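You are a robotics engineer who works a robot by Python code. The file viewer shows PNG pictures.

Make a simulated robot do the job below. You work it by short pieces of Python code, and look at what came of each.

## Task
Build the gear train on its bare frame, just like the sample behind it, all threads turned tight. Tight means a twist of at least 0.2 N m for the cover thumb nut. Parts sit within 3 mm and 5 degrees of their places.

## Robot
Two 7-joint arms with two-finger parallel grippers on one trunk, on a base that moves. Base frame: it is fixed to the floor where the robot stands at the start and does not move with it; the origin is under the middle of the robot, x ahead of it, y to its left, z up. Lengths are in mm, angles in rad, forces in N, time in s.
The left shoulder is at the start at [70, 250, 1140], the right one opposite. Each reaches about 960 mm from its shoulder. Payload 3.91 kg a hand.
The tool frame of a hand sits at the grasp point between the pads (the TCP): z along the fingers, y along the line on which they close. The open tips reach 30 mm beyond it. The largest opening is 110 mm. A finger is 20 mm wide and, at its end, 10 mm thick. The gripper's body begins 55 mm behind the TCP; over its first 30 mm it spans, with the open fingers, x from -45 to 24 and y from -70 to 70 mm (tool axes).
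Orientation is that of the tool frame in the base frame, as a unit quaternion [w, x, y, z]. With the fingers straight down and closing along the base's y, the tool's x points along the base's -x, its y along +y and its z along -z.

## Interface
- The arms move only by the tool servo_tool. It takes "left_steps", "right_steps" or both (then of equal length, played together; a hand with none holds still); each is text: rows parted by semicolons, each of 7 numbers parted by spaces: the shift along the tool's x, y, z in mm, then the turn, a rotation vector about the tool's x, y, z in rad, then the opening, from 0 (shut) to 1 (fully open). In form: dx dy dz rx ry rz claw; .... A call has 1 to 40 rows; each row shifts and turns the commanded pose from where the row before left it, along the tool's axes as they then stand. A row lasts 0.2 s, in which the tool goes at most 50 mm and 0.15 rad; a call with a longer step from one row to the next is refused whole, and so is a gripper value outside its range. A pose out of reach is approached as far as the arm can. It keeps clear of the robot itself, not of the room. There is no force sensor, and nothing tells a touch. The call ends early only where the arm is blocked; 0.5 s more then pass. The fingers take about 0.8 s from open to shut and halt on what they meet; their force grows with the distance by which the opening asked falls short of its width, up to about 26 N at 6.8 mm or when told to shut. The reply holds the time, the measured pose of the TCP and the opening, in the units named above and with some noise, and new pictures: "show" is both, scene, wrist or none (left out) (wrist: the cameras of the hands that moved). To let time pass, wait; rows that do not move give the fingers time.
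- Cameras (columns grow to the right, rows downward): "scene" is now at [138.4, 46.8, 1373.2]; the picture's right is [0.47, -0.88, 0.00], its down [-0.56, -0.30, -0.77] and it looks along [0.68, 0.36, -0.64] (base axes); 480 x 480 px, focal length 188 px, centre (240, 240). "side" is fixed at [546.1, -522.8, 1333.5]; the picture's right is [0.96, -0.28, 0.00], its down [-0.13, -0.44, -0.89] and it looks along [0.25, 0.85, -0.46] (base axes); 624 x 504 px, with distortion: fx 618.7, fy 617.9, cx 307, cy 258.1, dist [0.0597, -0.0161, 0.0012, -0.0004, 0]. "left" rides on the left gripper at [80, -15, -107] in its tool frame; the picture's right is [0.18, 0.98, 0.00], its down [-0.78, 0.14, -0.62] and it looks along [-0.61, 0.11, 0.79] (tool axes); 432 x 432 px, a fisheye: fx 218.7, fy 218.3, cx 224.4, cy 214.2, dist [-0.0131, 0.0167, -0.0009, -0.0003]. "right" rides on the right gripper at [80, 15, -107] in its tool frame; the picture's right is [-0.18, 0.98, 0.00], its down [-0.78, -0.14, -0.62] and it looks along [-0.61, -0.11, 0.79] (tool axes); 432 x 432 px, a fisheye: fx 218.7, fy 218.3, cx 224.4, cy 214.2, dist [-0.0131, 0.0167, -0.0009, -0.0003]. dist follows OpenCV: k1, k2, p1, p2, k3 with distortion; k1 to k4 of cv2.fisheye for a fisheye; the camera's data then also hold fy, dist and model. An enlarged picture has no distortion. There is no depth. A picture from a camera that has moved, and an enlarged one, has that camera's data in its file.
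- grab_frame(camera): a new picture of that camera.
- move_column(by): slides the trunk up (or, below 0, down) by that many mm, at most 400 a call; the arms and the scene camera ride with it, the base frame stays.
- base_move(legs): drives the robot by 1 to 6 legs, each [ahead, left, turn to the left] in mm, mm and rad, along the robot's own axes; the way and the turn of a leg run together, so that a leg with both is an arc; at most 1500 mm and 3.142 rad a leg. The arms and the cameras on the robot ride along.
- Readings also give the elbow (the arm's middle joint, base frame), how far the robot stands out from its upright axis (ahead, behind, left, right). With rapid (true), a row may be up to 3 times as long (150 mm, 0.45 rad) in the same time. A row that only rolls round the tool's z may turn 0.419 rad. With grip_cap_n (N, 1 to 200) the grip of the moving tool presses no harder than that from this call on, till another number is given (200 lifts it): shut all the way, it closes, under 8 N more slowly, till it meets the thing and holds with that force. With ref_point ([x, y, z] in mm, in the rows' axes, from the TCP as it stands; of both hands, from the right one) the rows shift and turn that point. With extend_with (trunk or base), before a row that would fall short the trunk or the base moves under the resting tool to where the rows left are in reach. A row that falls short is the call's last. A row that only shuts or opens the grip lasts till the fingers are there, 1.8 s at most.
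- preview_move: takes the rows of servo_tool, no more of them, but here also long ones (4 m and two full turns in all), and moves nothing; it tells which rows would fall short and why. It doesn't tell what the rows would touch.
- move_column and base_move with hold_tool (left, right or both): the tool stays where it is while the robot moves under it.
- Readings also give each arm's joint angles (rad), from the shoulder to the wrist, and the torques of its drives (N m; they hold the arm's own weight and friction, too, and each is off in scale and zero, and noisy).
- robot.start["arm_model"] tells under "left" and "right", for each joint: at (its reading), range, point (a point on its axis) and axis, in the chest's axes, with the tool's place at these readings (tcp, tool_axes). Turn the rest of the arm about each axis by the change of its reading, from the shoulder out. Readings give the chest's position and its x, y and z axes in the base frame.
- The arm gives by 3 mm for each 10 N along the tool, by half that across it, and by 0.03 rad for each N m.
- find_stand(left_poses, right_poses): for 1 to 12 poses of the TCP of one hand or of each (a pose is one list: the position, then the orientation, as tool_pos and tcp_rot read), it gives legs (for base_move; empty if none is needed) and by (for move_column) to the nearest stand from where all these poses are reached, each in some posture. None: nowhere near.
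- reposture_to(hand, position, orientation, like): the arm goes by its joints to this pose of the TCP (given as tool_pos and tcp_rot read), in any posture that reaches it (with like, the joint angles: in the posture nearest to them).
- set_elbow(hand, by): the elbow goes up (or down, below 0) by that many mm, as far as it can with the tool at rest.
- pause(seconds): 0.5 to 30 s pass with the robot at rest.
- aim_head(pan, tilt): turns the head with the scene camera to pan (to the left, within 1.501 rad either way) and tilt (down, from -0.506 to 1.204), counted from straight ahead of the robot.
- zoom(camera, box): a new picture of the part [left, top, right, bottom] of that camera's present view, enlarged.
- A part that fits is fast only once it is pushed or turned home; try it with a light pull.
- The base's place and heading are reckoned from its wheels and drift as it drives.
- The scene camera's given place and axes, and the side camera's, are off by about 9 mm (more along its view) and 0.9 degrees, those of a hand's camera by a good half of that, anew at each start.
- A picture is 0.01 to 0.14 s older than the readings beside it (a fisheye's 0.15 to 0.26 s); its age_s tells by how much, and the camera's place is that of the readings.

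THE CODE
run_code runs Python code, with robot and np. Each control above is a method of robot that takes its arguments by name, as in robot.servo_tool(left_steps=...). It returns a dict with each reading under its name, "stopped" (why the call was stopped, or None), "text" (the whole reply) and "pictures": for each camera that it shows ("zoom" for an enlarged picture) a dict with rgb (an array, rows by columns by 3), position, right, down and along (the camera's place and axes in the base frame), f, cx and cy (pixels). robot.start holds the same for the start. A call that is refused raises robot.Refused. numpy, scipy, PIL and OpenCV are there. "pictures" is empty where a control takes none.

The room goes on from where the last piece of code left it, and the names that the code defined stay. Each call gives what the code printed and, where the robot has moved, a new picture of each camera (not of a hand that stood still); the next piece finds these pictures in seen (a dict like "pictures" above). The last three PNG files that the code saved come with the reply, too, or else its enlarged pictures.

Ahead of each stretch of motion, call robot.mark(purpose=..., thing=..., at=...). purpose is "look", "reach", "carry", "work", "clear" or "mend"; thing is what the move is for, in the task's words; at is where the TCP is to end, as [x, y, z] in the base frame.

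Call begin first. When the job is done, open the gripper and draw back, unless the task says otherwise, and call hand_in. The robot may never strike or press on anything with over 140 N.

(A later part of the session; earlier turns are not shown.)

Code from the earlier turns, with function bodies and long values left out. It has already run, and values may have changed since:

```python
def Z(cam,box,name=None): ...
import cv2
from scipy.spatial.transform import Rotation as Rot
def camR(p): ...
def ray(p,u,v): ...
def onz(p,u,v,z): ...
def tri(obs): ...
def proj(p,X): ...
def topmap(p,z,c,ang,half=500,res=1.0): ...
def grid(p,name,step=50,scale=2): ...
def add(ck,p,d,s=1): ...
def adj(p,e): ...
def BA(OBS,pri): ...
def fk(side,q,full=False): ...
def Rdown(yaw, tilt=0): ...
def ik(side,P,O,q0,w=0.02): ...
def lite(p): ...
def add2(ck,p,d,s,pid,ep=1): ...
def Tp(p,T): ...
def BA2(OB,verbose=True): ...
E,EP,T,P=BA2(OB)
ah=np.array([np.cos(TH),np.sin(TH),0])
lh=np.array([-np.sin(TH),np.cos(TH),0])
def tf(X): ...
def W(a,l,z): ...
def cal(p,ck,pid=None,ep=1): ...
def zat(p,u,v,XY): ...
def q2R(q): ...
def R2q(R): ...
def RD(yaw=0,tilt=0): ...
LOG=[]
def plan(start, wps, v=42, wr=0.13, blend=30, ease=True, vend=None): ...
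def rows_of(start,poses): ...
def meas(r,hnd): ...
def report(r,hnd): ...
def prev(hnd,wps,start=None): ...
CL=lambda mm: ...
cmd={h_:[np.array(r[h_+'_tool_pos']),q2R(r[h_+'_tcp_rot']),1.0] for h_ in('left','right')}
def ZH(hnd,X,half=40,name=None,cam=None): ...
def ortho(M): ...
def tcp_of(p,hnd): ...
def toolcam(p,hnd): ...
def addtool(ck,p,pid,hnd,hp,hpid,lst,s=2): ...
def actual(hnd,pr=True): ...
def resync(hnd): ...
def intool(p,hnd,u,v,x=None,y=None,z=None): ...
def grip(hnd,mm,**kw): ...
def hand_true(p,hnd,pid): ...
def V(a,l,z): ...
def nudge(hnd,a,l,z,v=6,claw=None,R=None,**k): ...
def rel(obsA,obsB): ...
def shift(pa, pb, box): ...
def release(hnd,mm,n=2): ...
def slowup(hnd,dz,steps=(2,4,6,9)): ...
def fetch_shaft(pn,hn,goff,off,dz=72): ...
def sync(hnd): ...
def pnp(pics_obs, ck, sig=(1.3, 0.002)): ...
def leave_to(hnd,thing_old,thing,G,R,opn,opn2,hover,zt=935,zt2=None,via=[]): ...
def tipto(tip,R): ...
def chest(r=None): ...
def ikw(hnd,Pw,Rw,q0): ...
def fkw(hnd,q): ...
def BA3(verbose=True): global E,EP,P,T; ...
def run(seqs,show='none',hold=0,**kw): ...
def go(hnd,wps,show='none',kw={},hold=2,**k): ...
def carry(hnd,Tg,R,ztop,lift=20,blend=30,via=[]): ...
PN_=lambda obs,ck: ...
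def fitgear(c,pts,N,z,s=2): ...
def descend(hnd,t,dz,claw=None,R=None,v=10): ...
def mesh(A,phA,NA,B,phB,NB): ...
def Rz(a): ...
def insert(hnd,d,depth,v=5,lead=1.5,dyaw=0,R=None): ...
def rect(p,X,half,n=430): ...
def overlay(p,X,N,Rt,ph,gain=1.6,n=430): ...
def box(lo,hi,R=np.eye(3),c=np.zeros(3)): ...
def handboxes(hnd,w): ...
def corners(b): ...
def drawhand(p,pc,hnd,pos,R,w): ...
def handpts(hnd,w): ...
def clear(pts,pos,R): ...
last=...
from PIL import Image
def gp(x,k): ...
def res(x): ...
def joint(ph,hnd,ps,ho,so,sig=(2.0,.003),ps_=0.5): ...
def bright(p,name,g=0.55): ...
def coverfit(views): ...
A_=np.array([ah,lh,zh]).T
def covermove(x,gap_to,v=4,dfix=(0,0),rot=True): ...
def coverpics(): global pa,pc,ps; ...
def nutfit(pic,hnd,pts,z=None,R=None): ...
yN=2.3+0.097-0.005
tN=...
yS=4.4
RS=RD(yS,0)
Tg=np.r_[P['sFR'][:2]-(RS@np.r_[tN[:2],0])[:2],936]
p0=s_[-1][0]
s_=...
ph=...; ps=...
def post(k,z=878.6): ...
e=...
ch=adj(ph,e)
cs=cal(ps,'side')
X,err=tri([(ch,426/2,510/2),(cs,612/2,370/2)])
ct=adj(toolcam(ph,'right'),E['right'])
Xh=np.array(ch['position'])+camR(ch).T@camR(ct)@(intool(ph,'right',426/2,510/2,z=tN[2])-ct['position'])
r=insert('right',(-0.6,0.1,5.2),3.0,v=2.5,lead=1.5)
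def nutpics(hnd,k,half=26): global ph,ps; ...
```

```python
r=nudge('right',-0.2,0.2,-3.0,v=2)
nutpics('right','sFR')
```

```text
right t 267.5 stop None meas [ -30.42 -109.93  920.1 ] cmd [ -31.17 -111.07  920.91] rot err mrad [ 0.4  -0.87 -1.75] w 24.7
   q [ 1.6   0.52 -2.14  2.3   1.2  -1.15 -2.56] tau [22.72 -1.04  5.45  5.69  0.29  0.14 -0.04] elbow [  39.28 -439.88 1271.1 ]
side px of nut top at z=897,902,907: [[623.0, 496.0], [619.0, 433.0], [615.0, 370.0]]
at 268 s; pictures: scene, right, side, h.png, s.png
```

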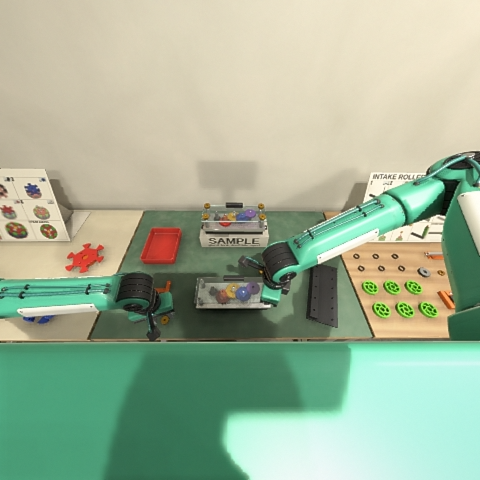

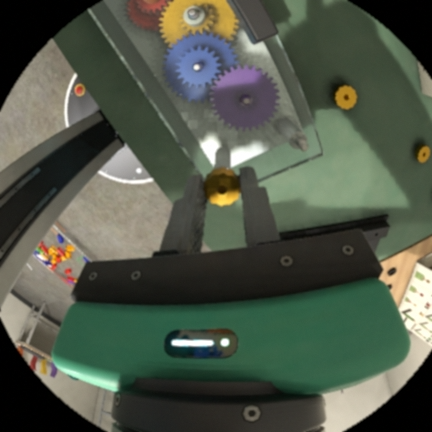

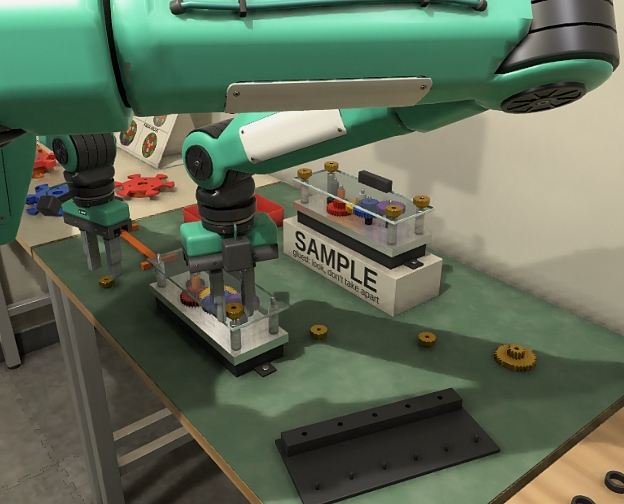

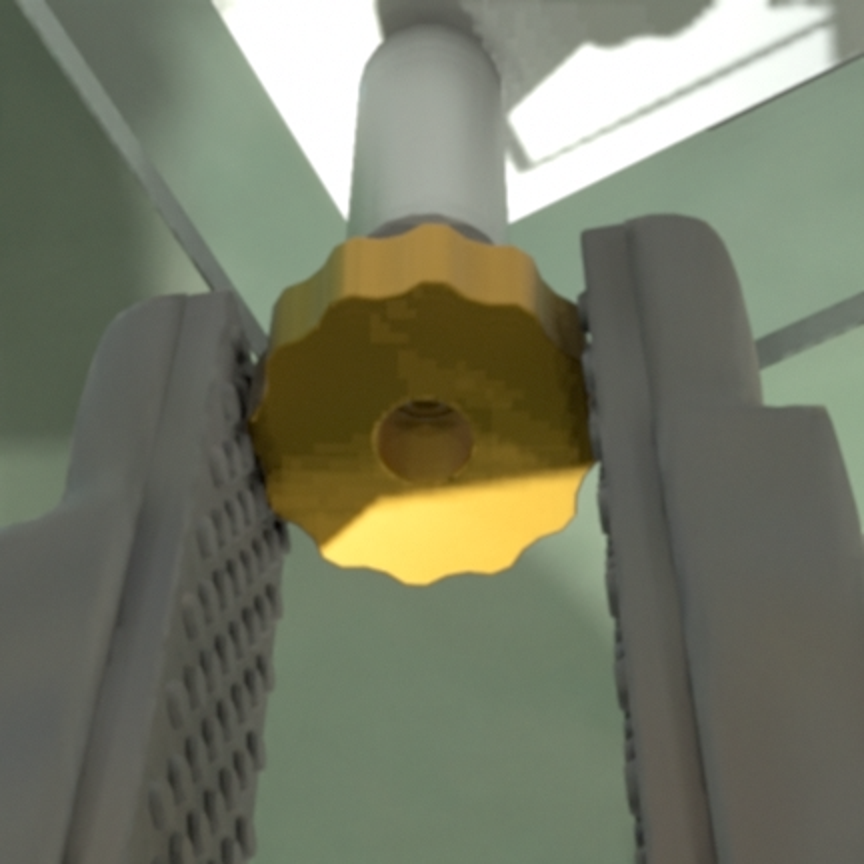

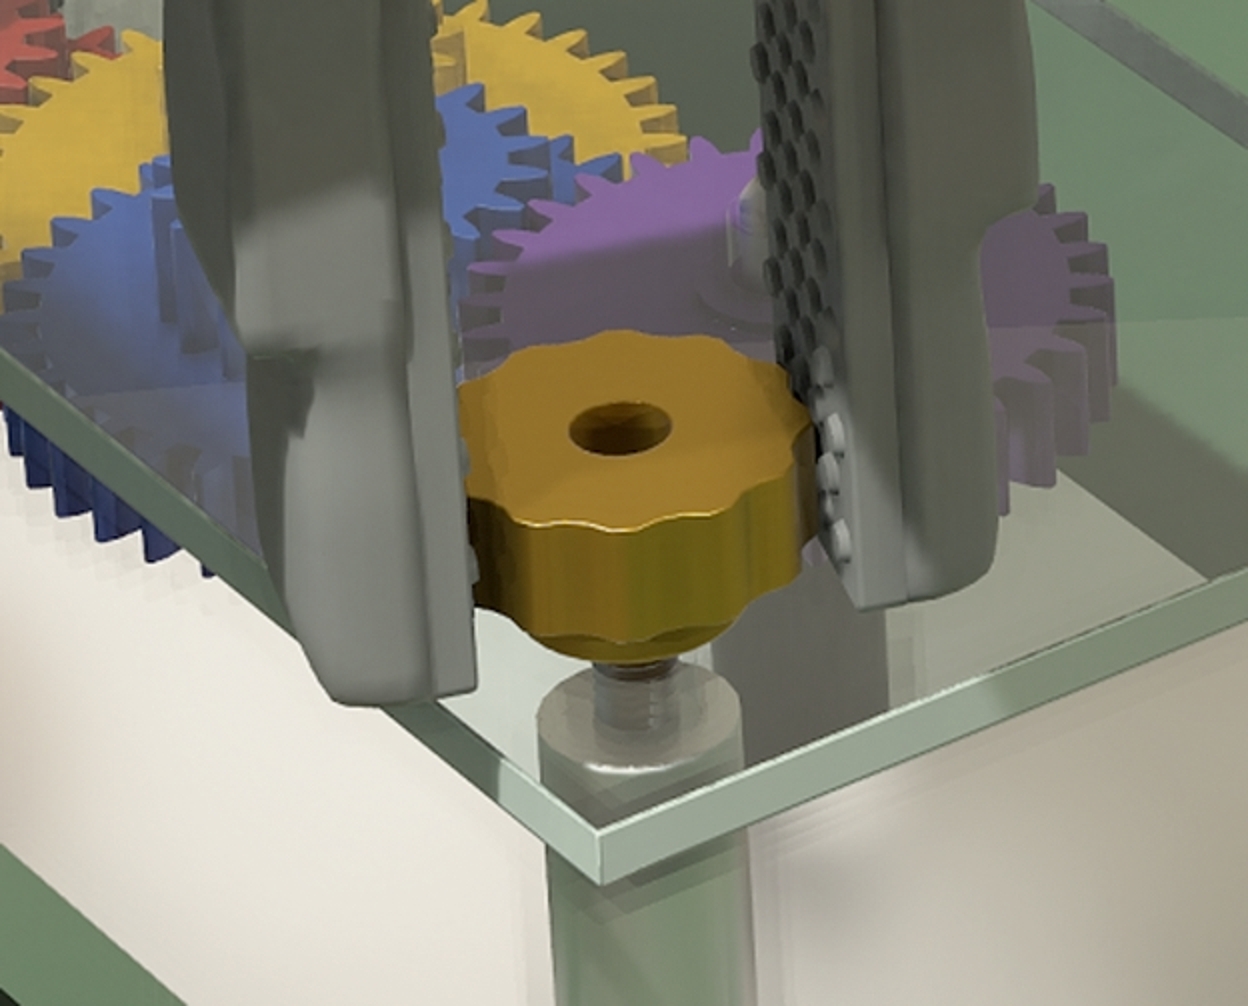

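```python
r=nudge('right',0,0,-2.2,v=2)
nutpics('right','sFR')
```

```text
right t 268.4 stop None meas [ -30.42 -109.93  920.1 ] cmd [ -31.17 -111.07  918.71] rot err mrad [ 0.4  -0.87 -1.75] w 24.7
   q [ 1.6   0.52 -2.14  2.3   1.2  -1.15 -2.56] tau [23.15 -0.06  5.4   4.57  0.2   0.04 -0.14] elbow [  39.28 -439.88 1271.1 ]
side px of nut top at z=897,902,907: [[623.0, 496.0], [619.0, 433.0], [615.0, 370.0]]
at 268 s; pictures: scene, side, h.png, s.png
```

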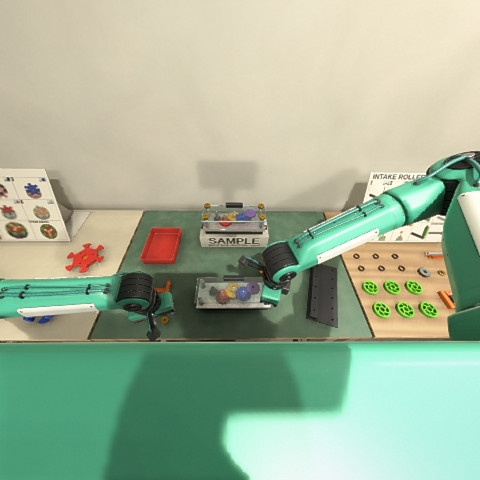

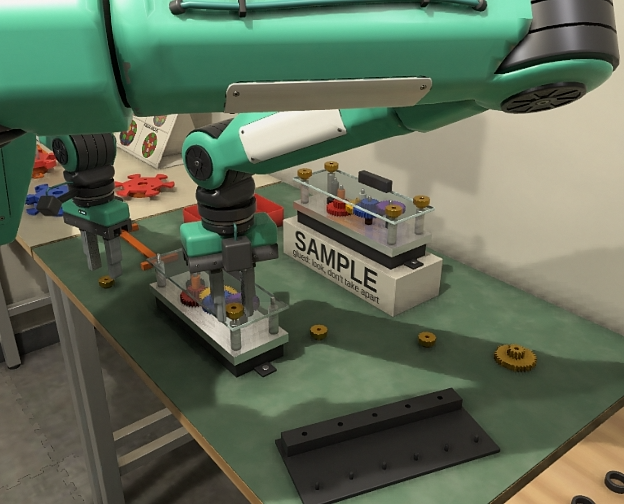

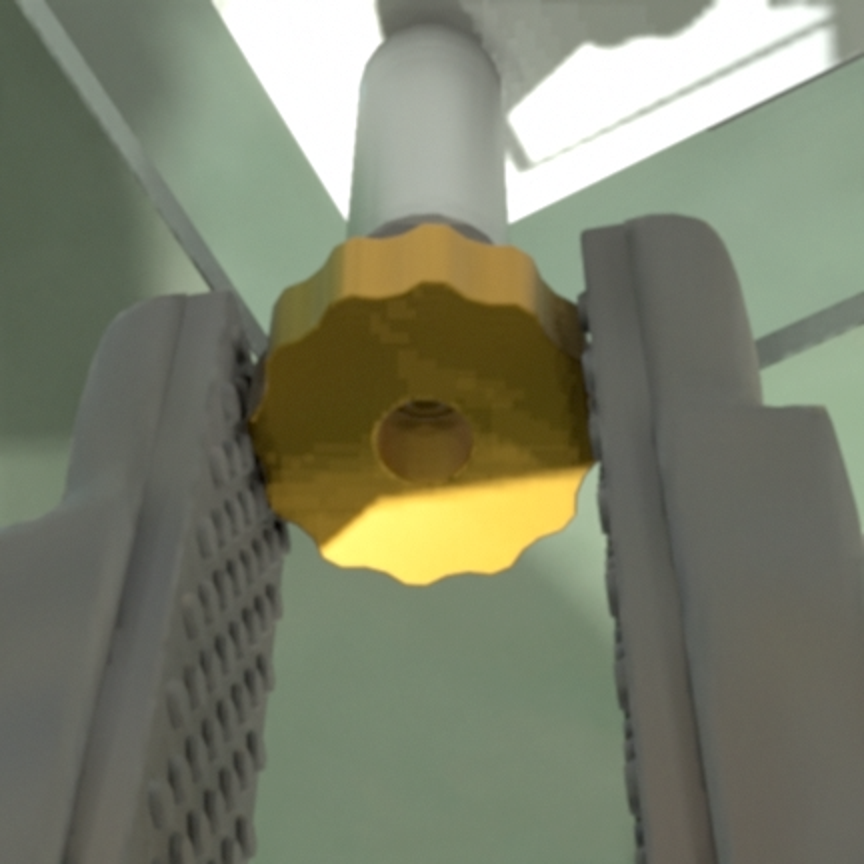

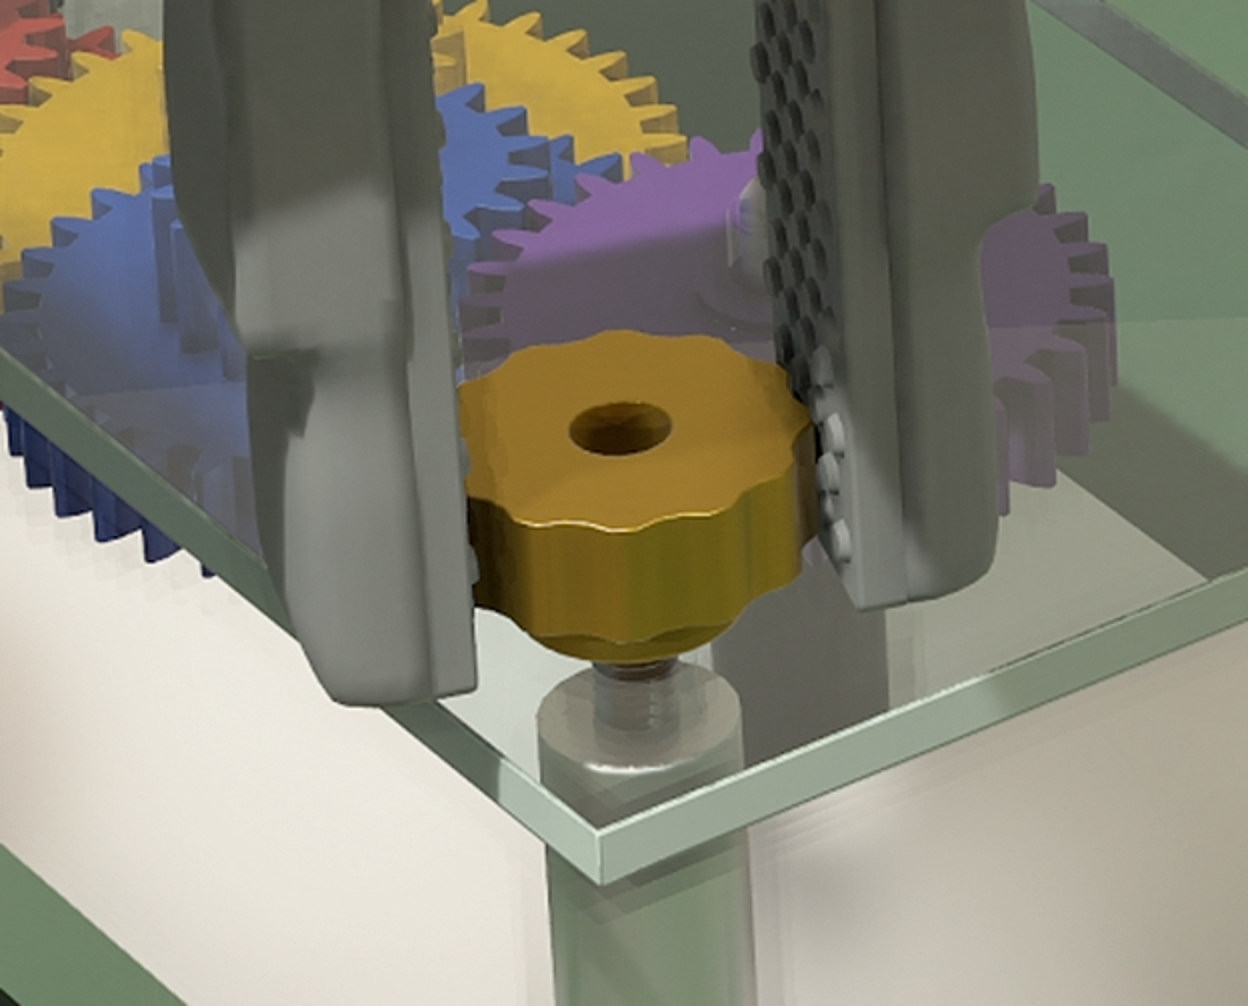

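```python
SIG=np.array([.7,.8,.55,.5,.08,.08,.07])
def jac(hnd,q):
    cp,A=chest();p,O,pts,ax=fk(hnd,q,True);Jv=np.cross(ax,(p-pts)/1000)@A.T@A_;return np.c_[Jv,ax@A.T@A_]
def wrench(hnd,q,dtau):
    J=jac(hnd,q);M=np.vstack([-J/SIG[:,None],np.diag([1/30,1/30,1/30,1/.15,1/.15,1/1.])])
    w=np.linalg.lstsq(M,np.r_[np.array(dtau)/SIG,np.zeros(6)],rcond=None)[0];return np.round(w,2)
q=np.array(last['right_joint angles'])
print(np.round(jac('right',q),2))
ref=np.array([27,0.41,7.25,3.97,-0.38,0.02,0.04])
for L_ in LOG[-4:]:
    print(L_[0]['right_joint angles'],L_[0]['right_joint torques'],wrench('right',q,np.array(L_[0]['right_joint torques'])-ref))
qs=np.array([L_[0]['right_joint angles'] for L_ in LOG[-60:]])
for j in range(7): print(j,np.unique(np.round(np.abs(np.diff(np.sort(qs[:,j]))),3))[:8])
print(tf(P['sFR']), [k for k in last if 'allow' in k])
```

```text
[[ 0.35 -0.    0.28 -0.01 -1.   -0.  ]
 [ 0.14 -0.27  0.    0.03  0.   -1.  ]
 [ 0.17  0.31  0.26  0.86 -0.5   0.03]
 [-0.44  0.02  0.11  0.24  0.46  0.85]
 [-0.17 -0.05 -0.   -0.24  0.88 -0.41]
 [-0.05  0.18 -0.    0.96  0.27  0.  ]
 [-0.   -0.   -0.    0.   -0.   -1.  ]]
[1.625, 0.525, -2.126, 2.311, 1.23, -1.161, -2.564] [27.0, 0.41, 7.25, 3.97, -0.38, 0.02, 0.04] [0. 0. 0. 0. 0. 0.]
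[1.611, 0.522, -2.135, 2.3, 1.211, -1.154, -2.562] [25.02, 0.32, 7.6, 4.53, -0.45, -0.05, -0.08] [ 0.58  0.03  1.31  0.03  0.1  -0.14]
[1.604, 0.52, -2.138, 2.297, 1.199, -1.154, -2.559] [22.72, -1.04, 5.45, 5.69, 0.29, 0.14, -0.04] [ 4.73  0.02  5.83  0.06  0.08 -0.1 ]
[1.604, 0.52, -2.138, 2.297, 1.201, -1.152, -2.559] [23.15, -0.06, 5.4, 4.57, 0.2, 0.04, -0.14] [ 3.34  0.6   6.51  0.04 -0.04 -0.17]
0 [0.   0.   0.   0.   0.   0.01 0.01 0.01]
1 [0.   0.   0.   0.   0.   0.01 0.01 0.01]
2 [0.   0.   0.   0.   0.   0.01 0.01 0.01]
3 [0.   0.   0.   0.   0.   0.01 0.01 0.01]
4 [0.   0.   0.   0.   0.   0.01 0.01 0.01]
5 [0.   0.   0.   0.   0.   0.01 0.01 0.01]
6 [0.   0.   0.   0.   0.   0.01 0.01 0.01]
[ -30.89 -110.04  894.37] ["right joints allow a turn about the tool's z of"]
at 268 s; pictures: none, as the robot has not moved
```

```python
def try_rows(**k):
    try: return robot.preview_move(**k)['text'].split('\n')[0]
    except Exception as e: return 'REFUSED '+str(e)
def roll(hnd,ang,ref=(0,0),dz=0,step=0.40,hold=1,claw=None,ease=True,**kw):
    # turn about the tool's z (positive = clockwise from above) about a point ref of the tool
    global last
    n=max(1,int(np.ceil(abs(ang)/step)));w=np.ones(n)
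    if ease and abs(ang)>1:
        n=int(np.ceil(abs(ang)/step+0.9));w=np.ones(n);w[0]=w[-1]=0.55
    an=w/w.sum()*ang;cl=cmd[hnd][2] if claw is None else CL(claw)
    rows=['0 0 %.3f 0 0 %.5f %.4f'%(dz*a/ang,a,cl) for a in an]+['0 0 0 0 0 0 %.4f'%cl]*hold
    args={hnd+'_steps':'; '.join(rows)}
    if np.hypot(*ref)>0: args['ref_point']=[float(ref[0]),float(ref[1]),0.]
    r=robot.servo_tool(show='none',**args,**kw);last=r
    p,R,_=cmd[hnd];rp=np.r_[ref,0.];R2=R@Rot.from_rotvec([0,0,ang]).as_matrix()
    cmd[hnd]=[p+R@rp-R2@rp+R@[0,0,dz],R2,cl]
    LOG.append(({k:v for k,v in r.items() if k!='pictures'},{k:list(v) for k,v in cmd.items()}))
    if r['stopped']: print('STOPPED',r['text'])
    report(r,hnd);print('   allow',r.get(hnd+" joints allow a turn about the tool's z of"));return r
robot.mark(purpose='work',thing='cover thumb nut',at=list(cmd['right'][0]))
try:
    r=roll('right',np.pi,ref=(1.2,0.1))
except robot.Refused as e:
    print('refused:',e)
nutpics('right','sFR')
```

```text
right t 270.6 stop None meas [ -30.72 -109.06  920.8 ] cmd [ -30.25 -108.84  918.7 ] rot err mrad [-3.12  1.89  2.43] w 24.7
   q [ 1.21  0.64 -1.72  2.29  1.11 -1.5   0.42] tau [21.33  2.21  6.45  5.57  0.22 -0.24 -0.09] elbow [  -8.43 -475.77 1151.8 ]
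   allow [2.967, -3.84]
side px of nut top at z=897,902,907: [[623.0, 496.0], [619.0, 433.0], [615.0, 370.0]]
at 271 s; pictures: scene, right, side, h.png, s.png
```

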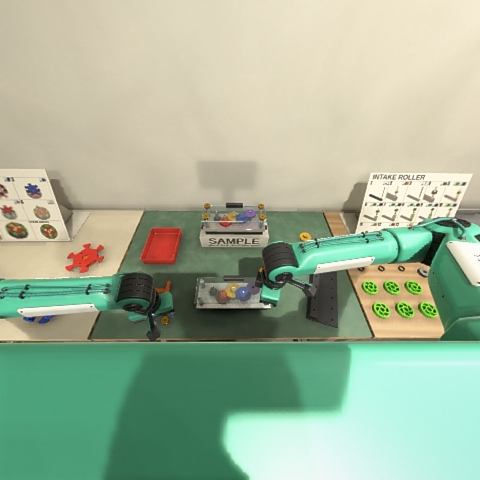

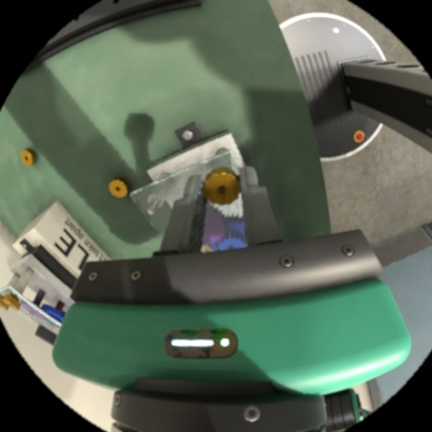

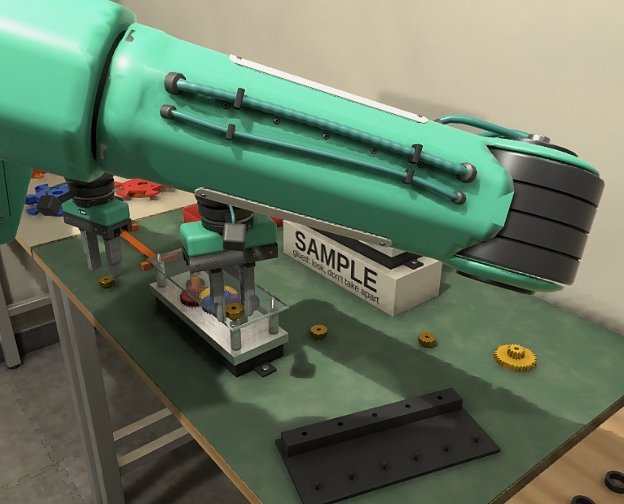

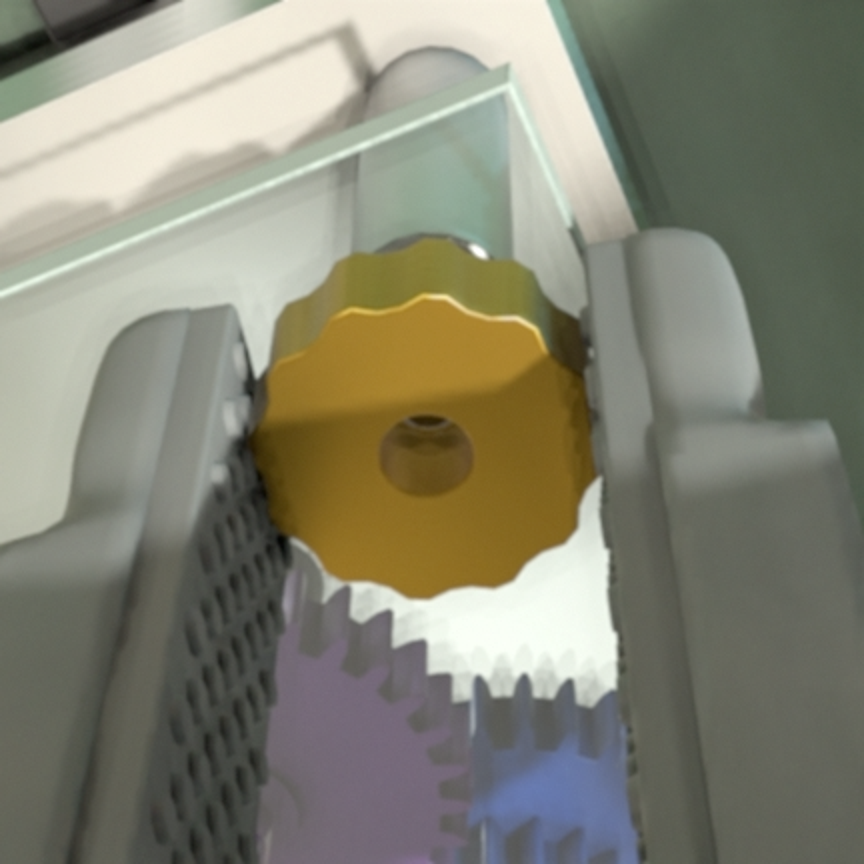

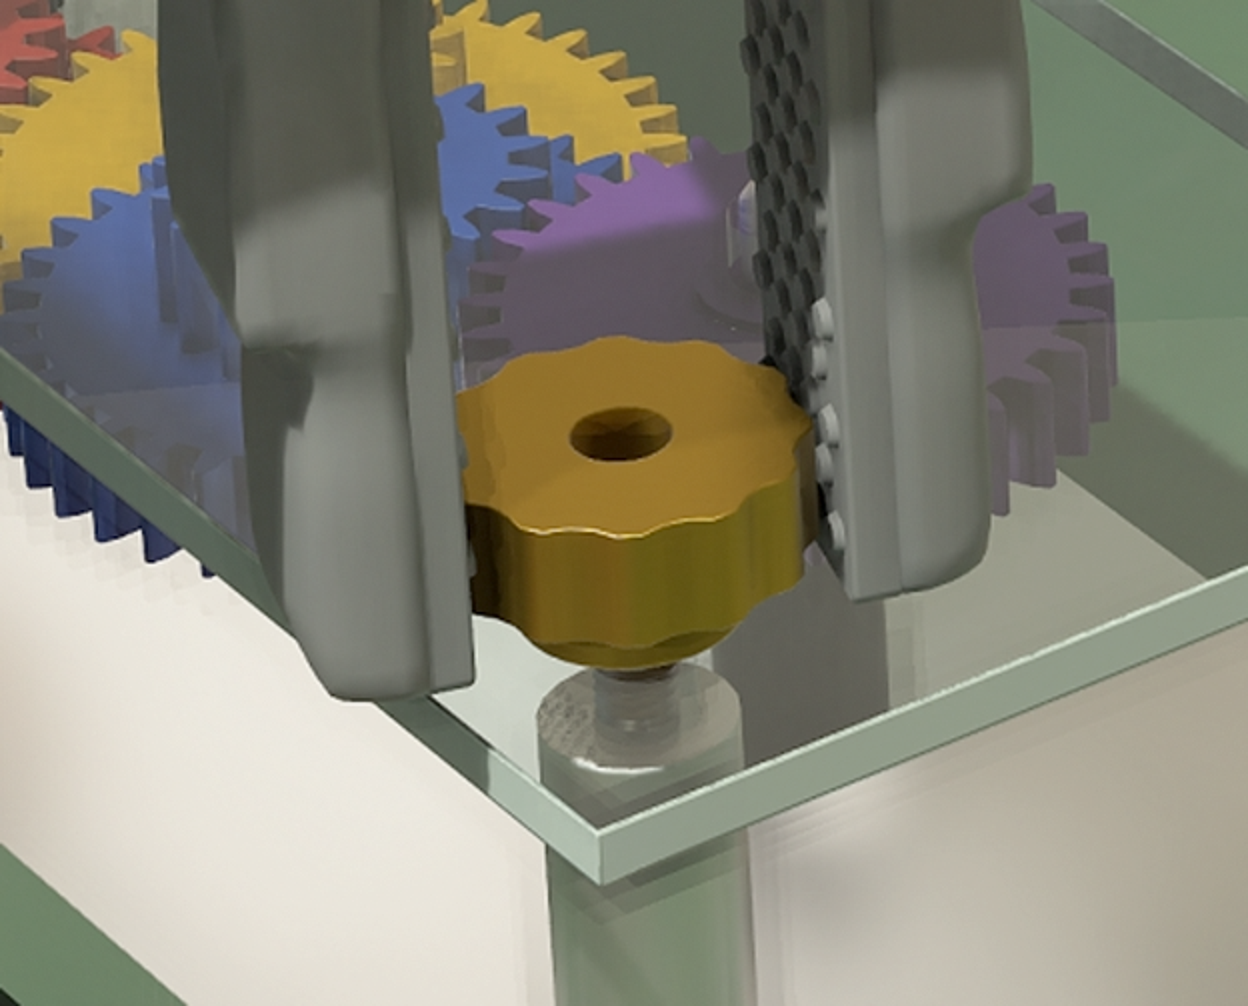

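```python
def yaw_of(hnd):
    x_=-cmd[hnd][1][:,0];return np.arctan2(x_@lh,x_@ah)
def rollrows(ang,cl,first=(0,0,0)):
    sg=np.sign(ang);rest=abs(ang)-0.14-0.2;n=int(np.ceil(rest/0.415))
    return [(first[0],first[1],first[2],sg*0.14,cl)]+[(0,0,0,sg*rest/n,cl)]*n+[(0,0,0,sg*0.2,cl)]
def send(hnd,rows):
    global last
    for i in range(0,len(rows),40):
        rr=rows[i:i+40]
        r=robot.servo_tool(show='none',**{hnd+'_steps':'; '.join('%.3f %.3f %.3f 0 0 %.5f %.4f'%t for t in rr)});last=r
        p,R,_=cmd[hnd]
        for t in rr: p=p+R@np.array(t[:3],float);R=R@Rot.from_rotvec([0,0,t[3]]).as_matrix()
        cmd[hnd]=[p,R,rr[-1][4]]
        LOG.append(({k:v for k,v in r.items() if k!='pictures'},{k:list(v) for k,v in cmd.items()}))
        if r['stopped']: print('STOPPED',r['text']);break
    report(r,hnd);return r
def cycle(hnd,back=5.76,fwd=5.76,shift_=(0,0,0),gw=21.0,ow=36):
    rows=[(0,0,0,0,CL(ow))]+rollrows(-back,CL(ow),shift_)+[(0,0,0,0,CL(gw))]+rollrows(fwd,CL(gw))+[(0,0,0,0,CL(gw))]
    return send(hnd,rows)
r=roll('right',2.62,ref=(1.2,0.1),hold=0)
r=cycle('right',shift_=(1.2,0.1,0))
nutpics('right','sFR')
```

```text
right t 272.5 stop None meas [ -30.88 -110.82  921.1 ] cmd [ -30.55 -111.15  918.71] rot err mrad [6.84 0.62 1.75] w 24.7
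   q [ 0.83  0.64 -1.32  2.3   0.98 -1.77  2.87] tau [19.03  6.13  5.59  7.32  0.68 -0.88 -0.07] elbow [ -70.87 -477.35 1046.6 ]
   allow [0.349, -6.283]
right t 280.9 stop None meas [ -31.05 -110.44  918.8 ] cmd [ -30.71 -109.95  918.71] rot err mrad [-1.84 -1.53 -6.25] w 24.8
   q [ 0.83  0.63 -1.33  2.29  0.97 -1.78  2.88] tau [20.18  1.97  6.    8.18  0.16  0.09 -0.03] elbow [ -70.12 -470.55 1045.6 ]
side px of nut top at z=897,902,907: [[623.0, 496.0], [619.0, 433.0], [615.0, 370.0]]
at 281 s; pictures: scene, right, side, h.png, s.png
```

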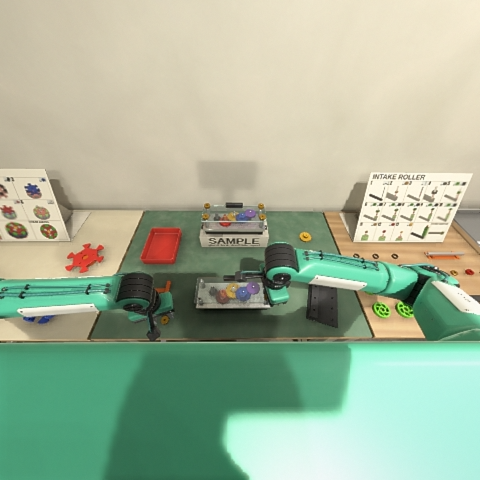

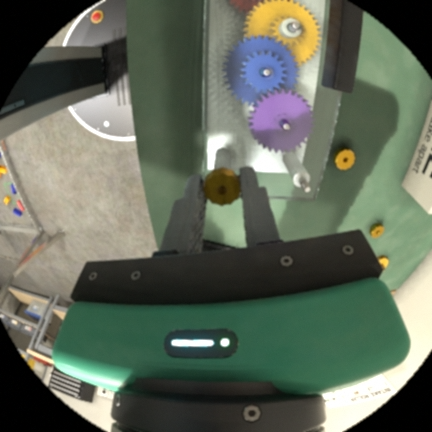

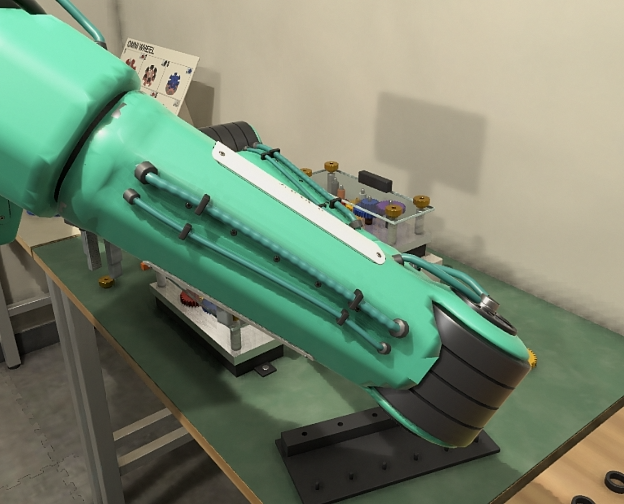

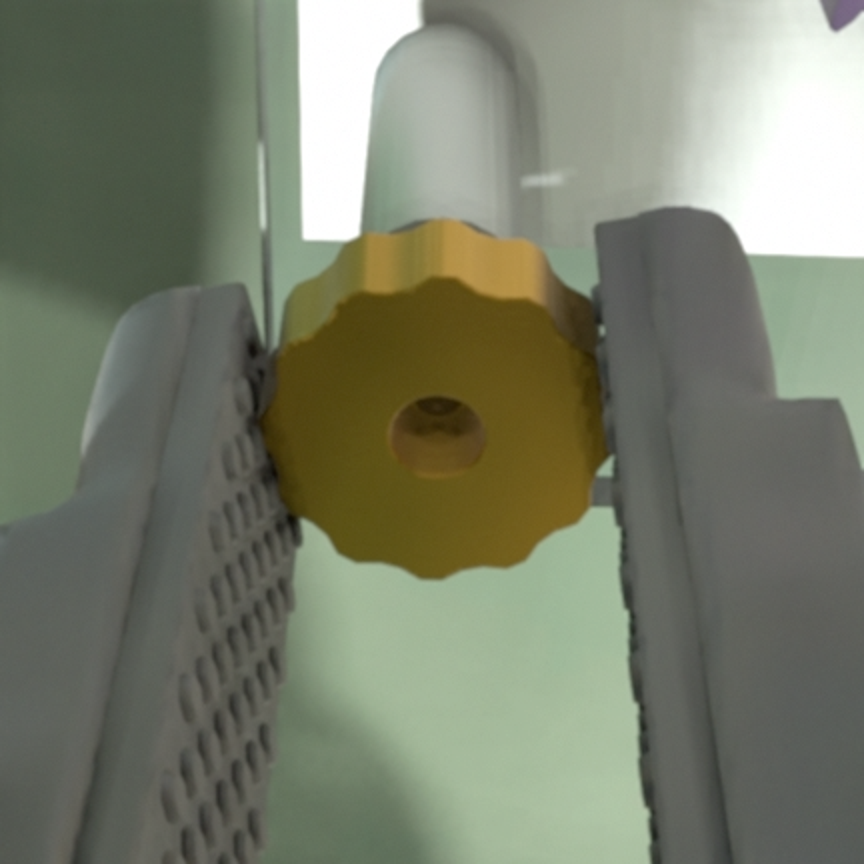

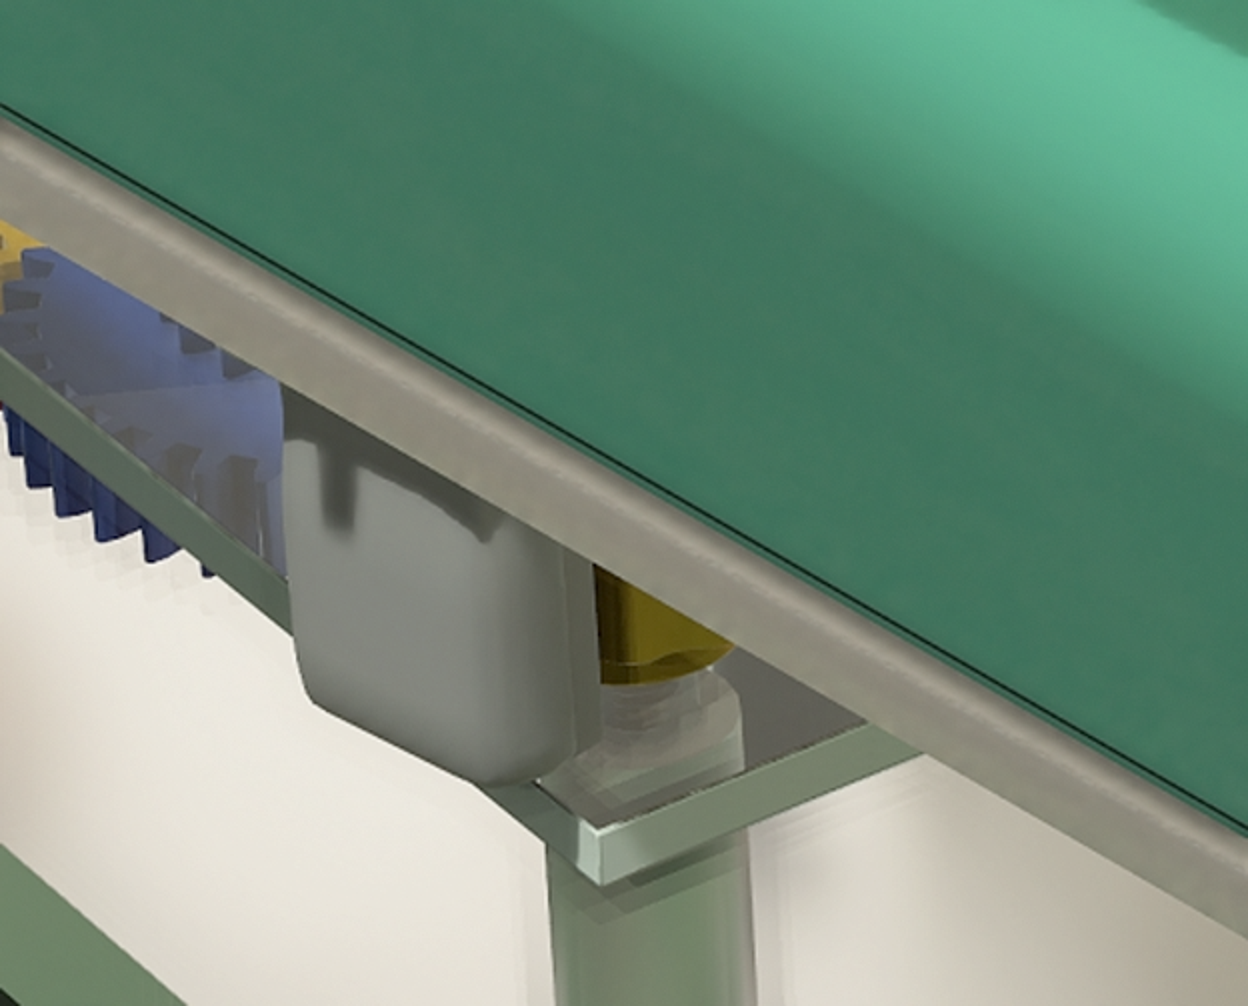

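```python
tr=[]
def track(hnd,k,half=14,z=886):
    p=ZH(hnd,post(k,z),half,cam='side');tr.append(p);return p
def strip(n=4,name='s',g=0.8):
    ims=[(255*(p['rgb']/255.)**g).astype('u1') for p in tr[-n:]]
    while len(ims)%2: ims.append(ims[-1]*0)
    Image.fromarray(np.vstack([np.hstack(ims[i:i+2]) for i in range(0,len(ims),2)])).save(name+'.png')
track('right','sFR')
for i in range(3):
    r=cycle('right');track('right','sFR')
    if r['stopped'] or r['right_joint torques'][6]>0.15: break
strip(4);ph=ZH('right',P['sFR']+[0,0,8],45);bright(ph,'h',0.8)
```

```text
right t 289.0 stop None meas [ -31.46 -109.84  919.7 ] cmd [ -30.71 -109.95  918.71] rot err mrad [-0.32 -0.23 -6.25] w 24.8
   q [ 0.83  0.63 -1.33  2.29  0.97 -1.78  2.88] tau [19.84  1.49  6.98  8.11  0.42 -0.03 -0.04] elbow [ -70.12 -470.55 1045.6 ]
right t 297.0 stop None meas [ -31.46 -109.84  920.2 ] cmd [ -30.71 -109.95  918.71] rot err mrad [-1.85 -1.52 -0.02] w 25.3
   q [ 0.83  0.63 -1.33  2.29  0.97 -1.78  2.88] tau [20.17  2.64  6.29  8.5   0.25  0.06  0.03] elbow [ -67.24 -472.22 1046.2 ]
right t 305.0 stop None meas [ -30.77 -110.55  920.2 ] cmd [ -30.71 -109.95  918.71] rot err mrad [-0.55 -3.04 -1.78] w 25.4
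   q [ 0.83  0.63 -1.33  2.29  0.97 -1.78  2.88] tau [19.88  3.37  6.65  7.42  0.04 -0.31 -0.05] elbow [ -70.  -473.5 1046.9]
at 305 s; pictures: scene, side, s.png, h.png
```

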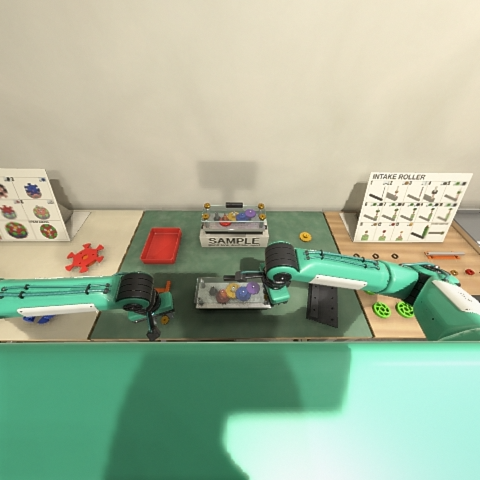

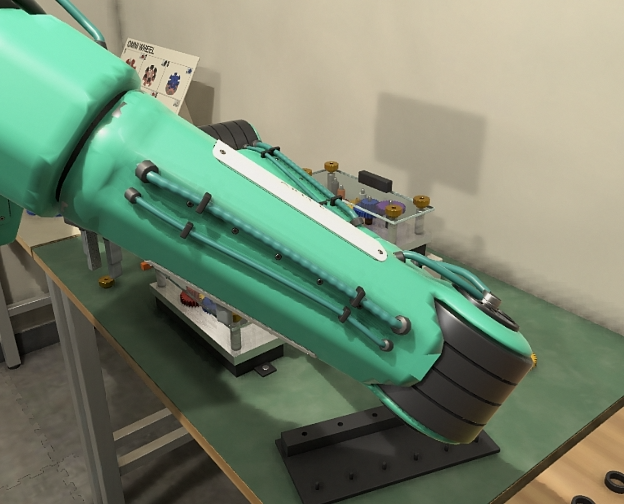

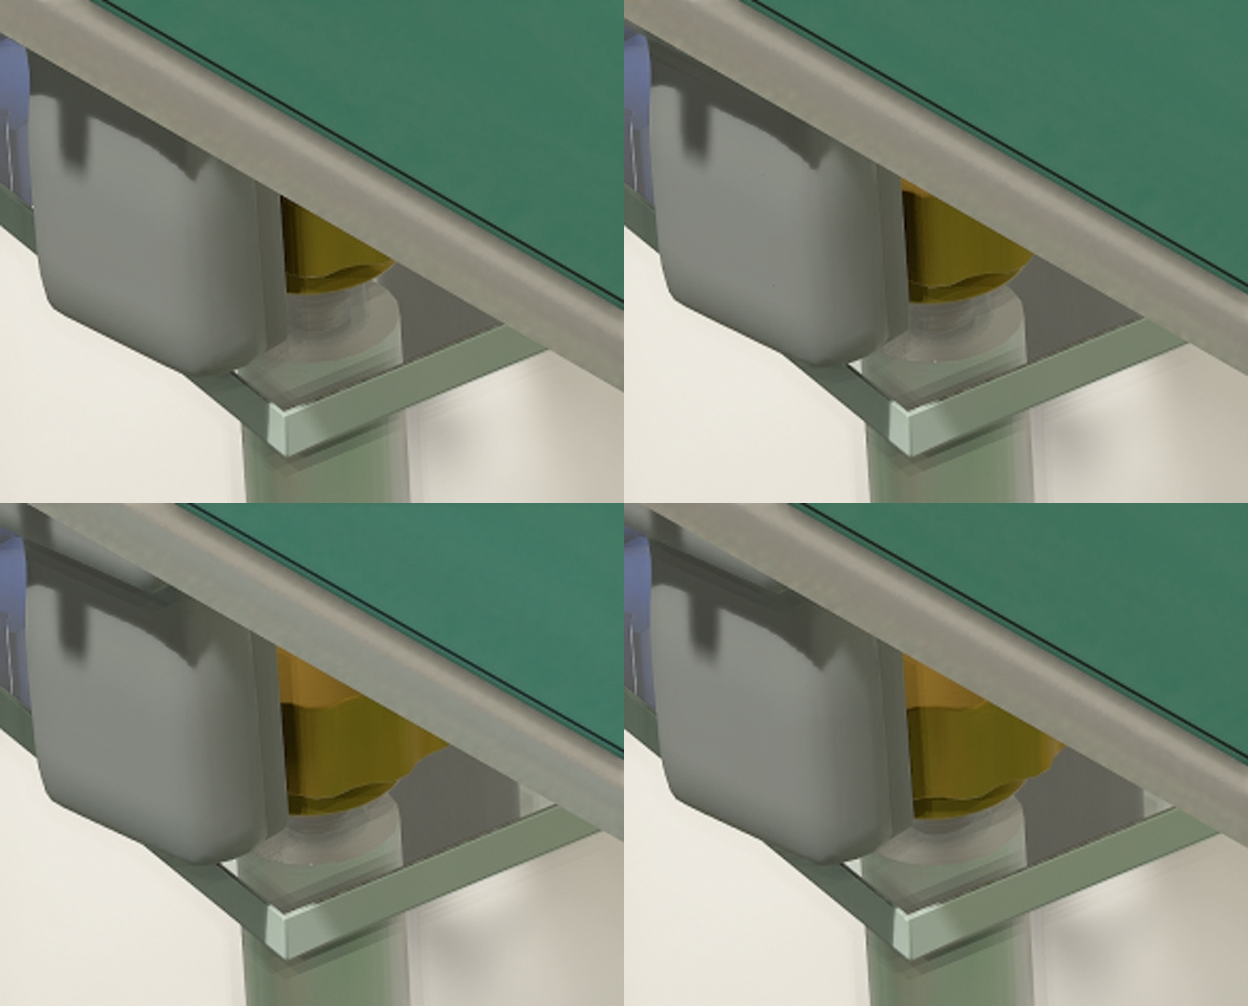

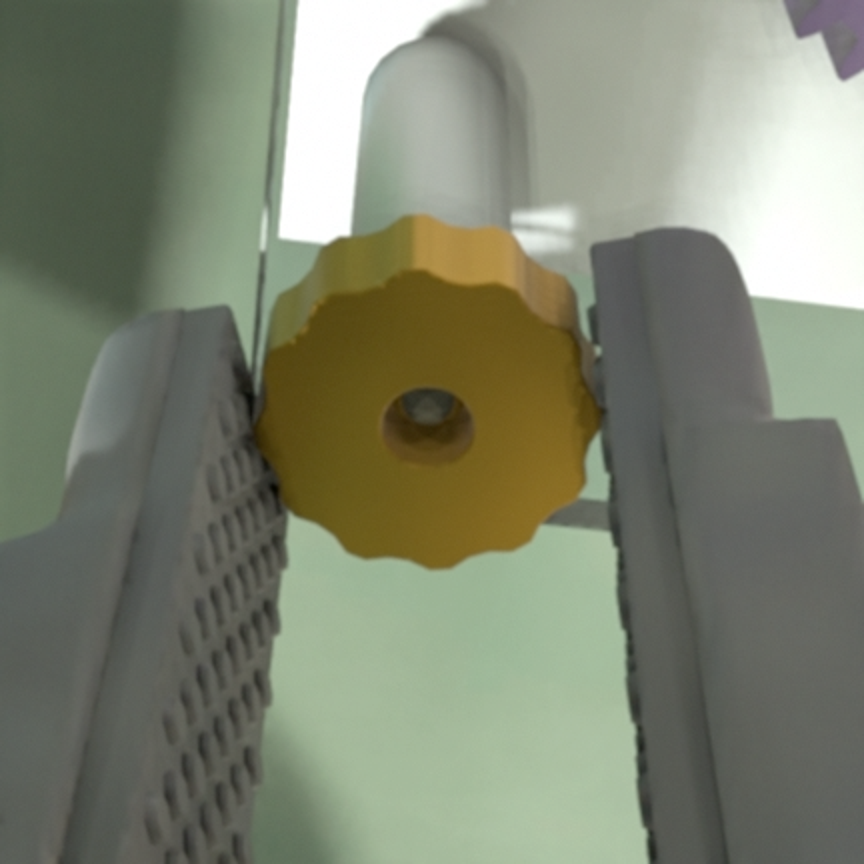

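```python
def edge_y(p,x0,x1,y0,y1):
    im=p['rgb'].astype(float);b=im[y0:y1,x0:x1,2].mean(1);g=np.diff(cv2.GaussianBlur(b[:,None],(1,0),0,sigmaY=1.2).ravel());i=g.argmax()
    return y0+i+0.5+0.5*(g[i-1]-g[i+1])/(g[i-1]-2*g[i]+g[i+1])
for p in tr: print(round(edge_y(p,305,325,270,345),2),round(p['cy'],1))
cs=cal(tr[-1],'side');print([np.round(proj(cs,post('sFR',z)),1) for z in (878.6,882.6,883.6)])
pS=ZH('right',W(260,-110,960),14,cam='side');bright(pS,'s',0.7)
pS2=ZH('right',W(260,-109,960),10,cam='scene');bright(pS2,'c',0.7)
bright(tr[-1],'s2',0.7)
```

```text
292.83 -689.0
302.38 -689.0
311.59 -689.0
315.08 -689.0
[array([315.7, 325.5]), array([313.4, 285.6]), array([312.8, 275.6])]
at 305 s; pictures: s.png, c.png, s2.png
```

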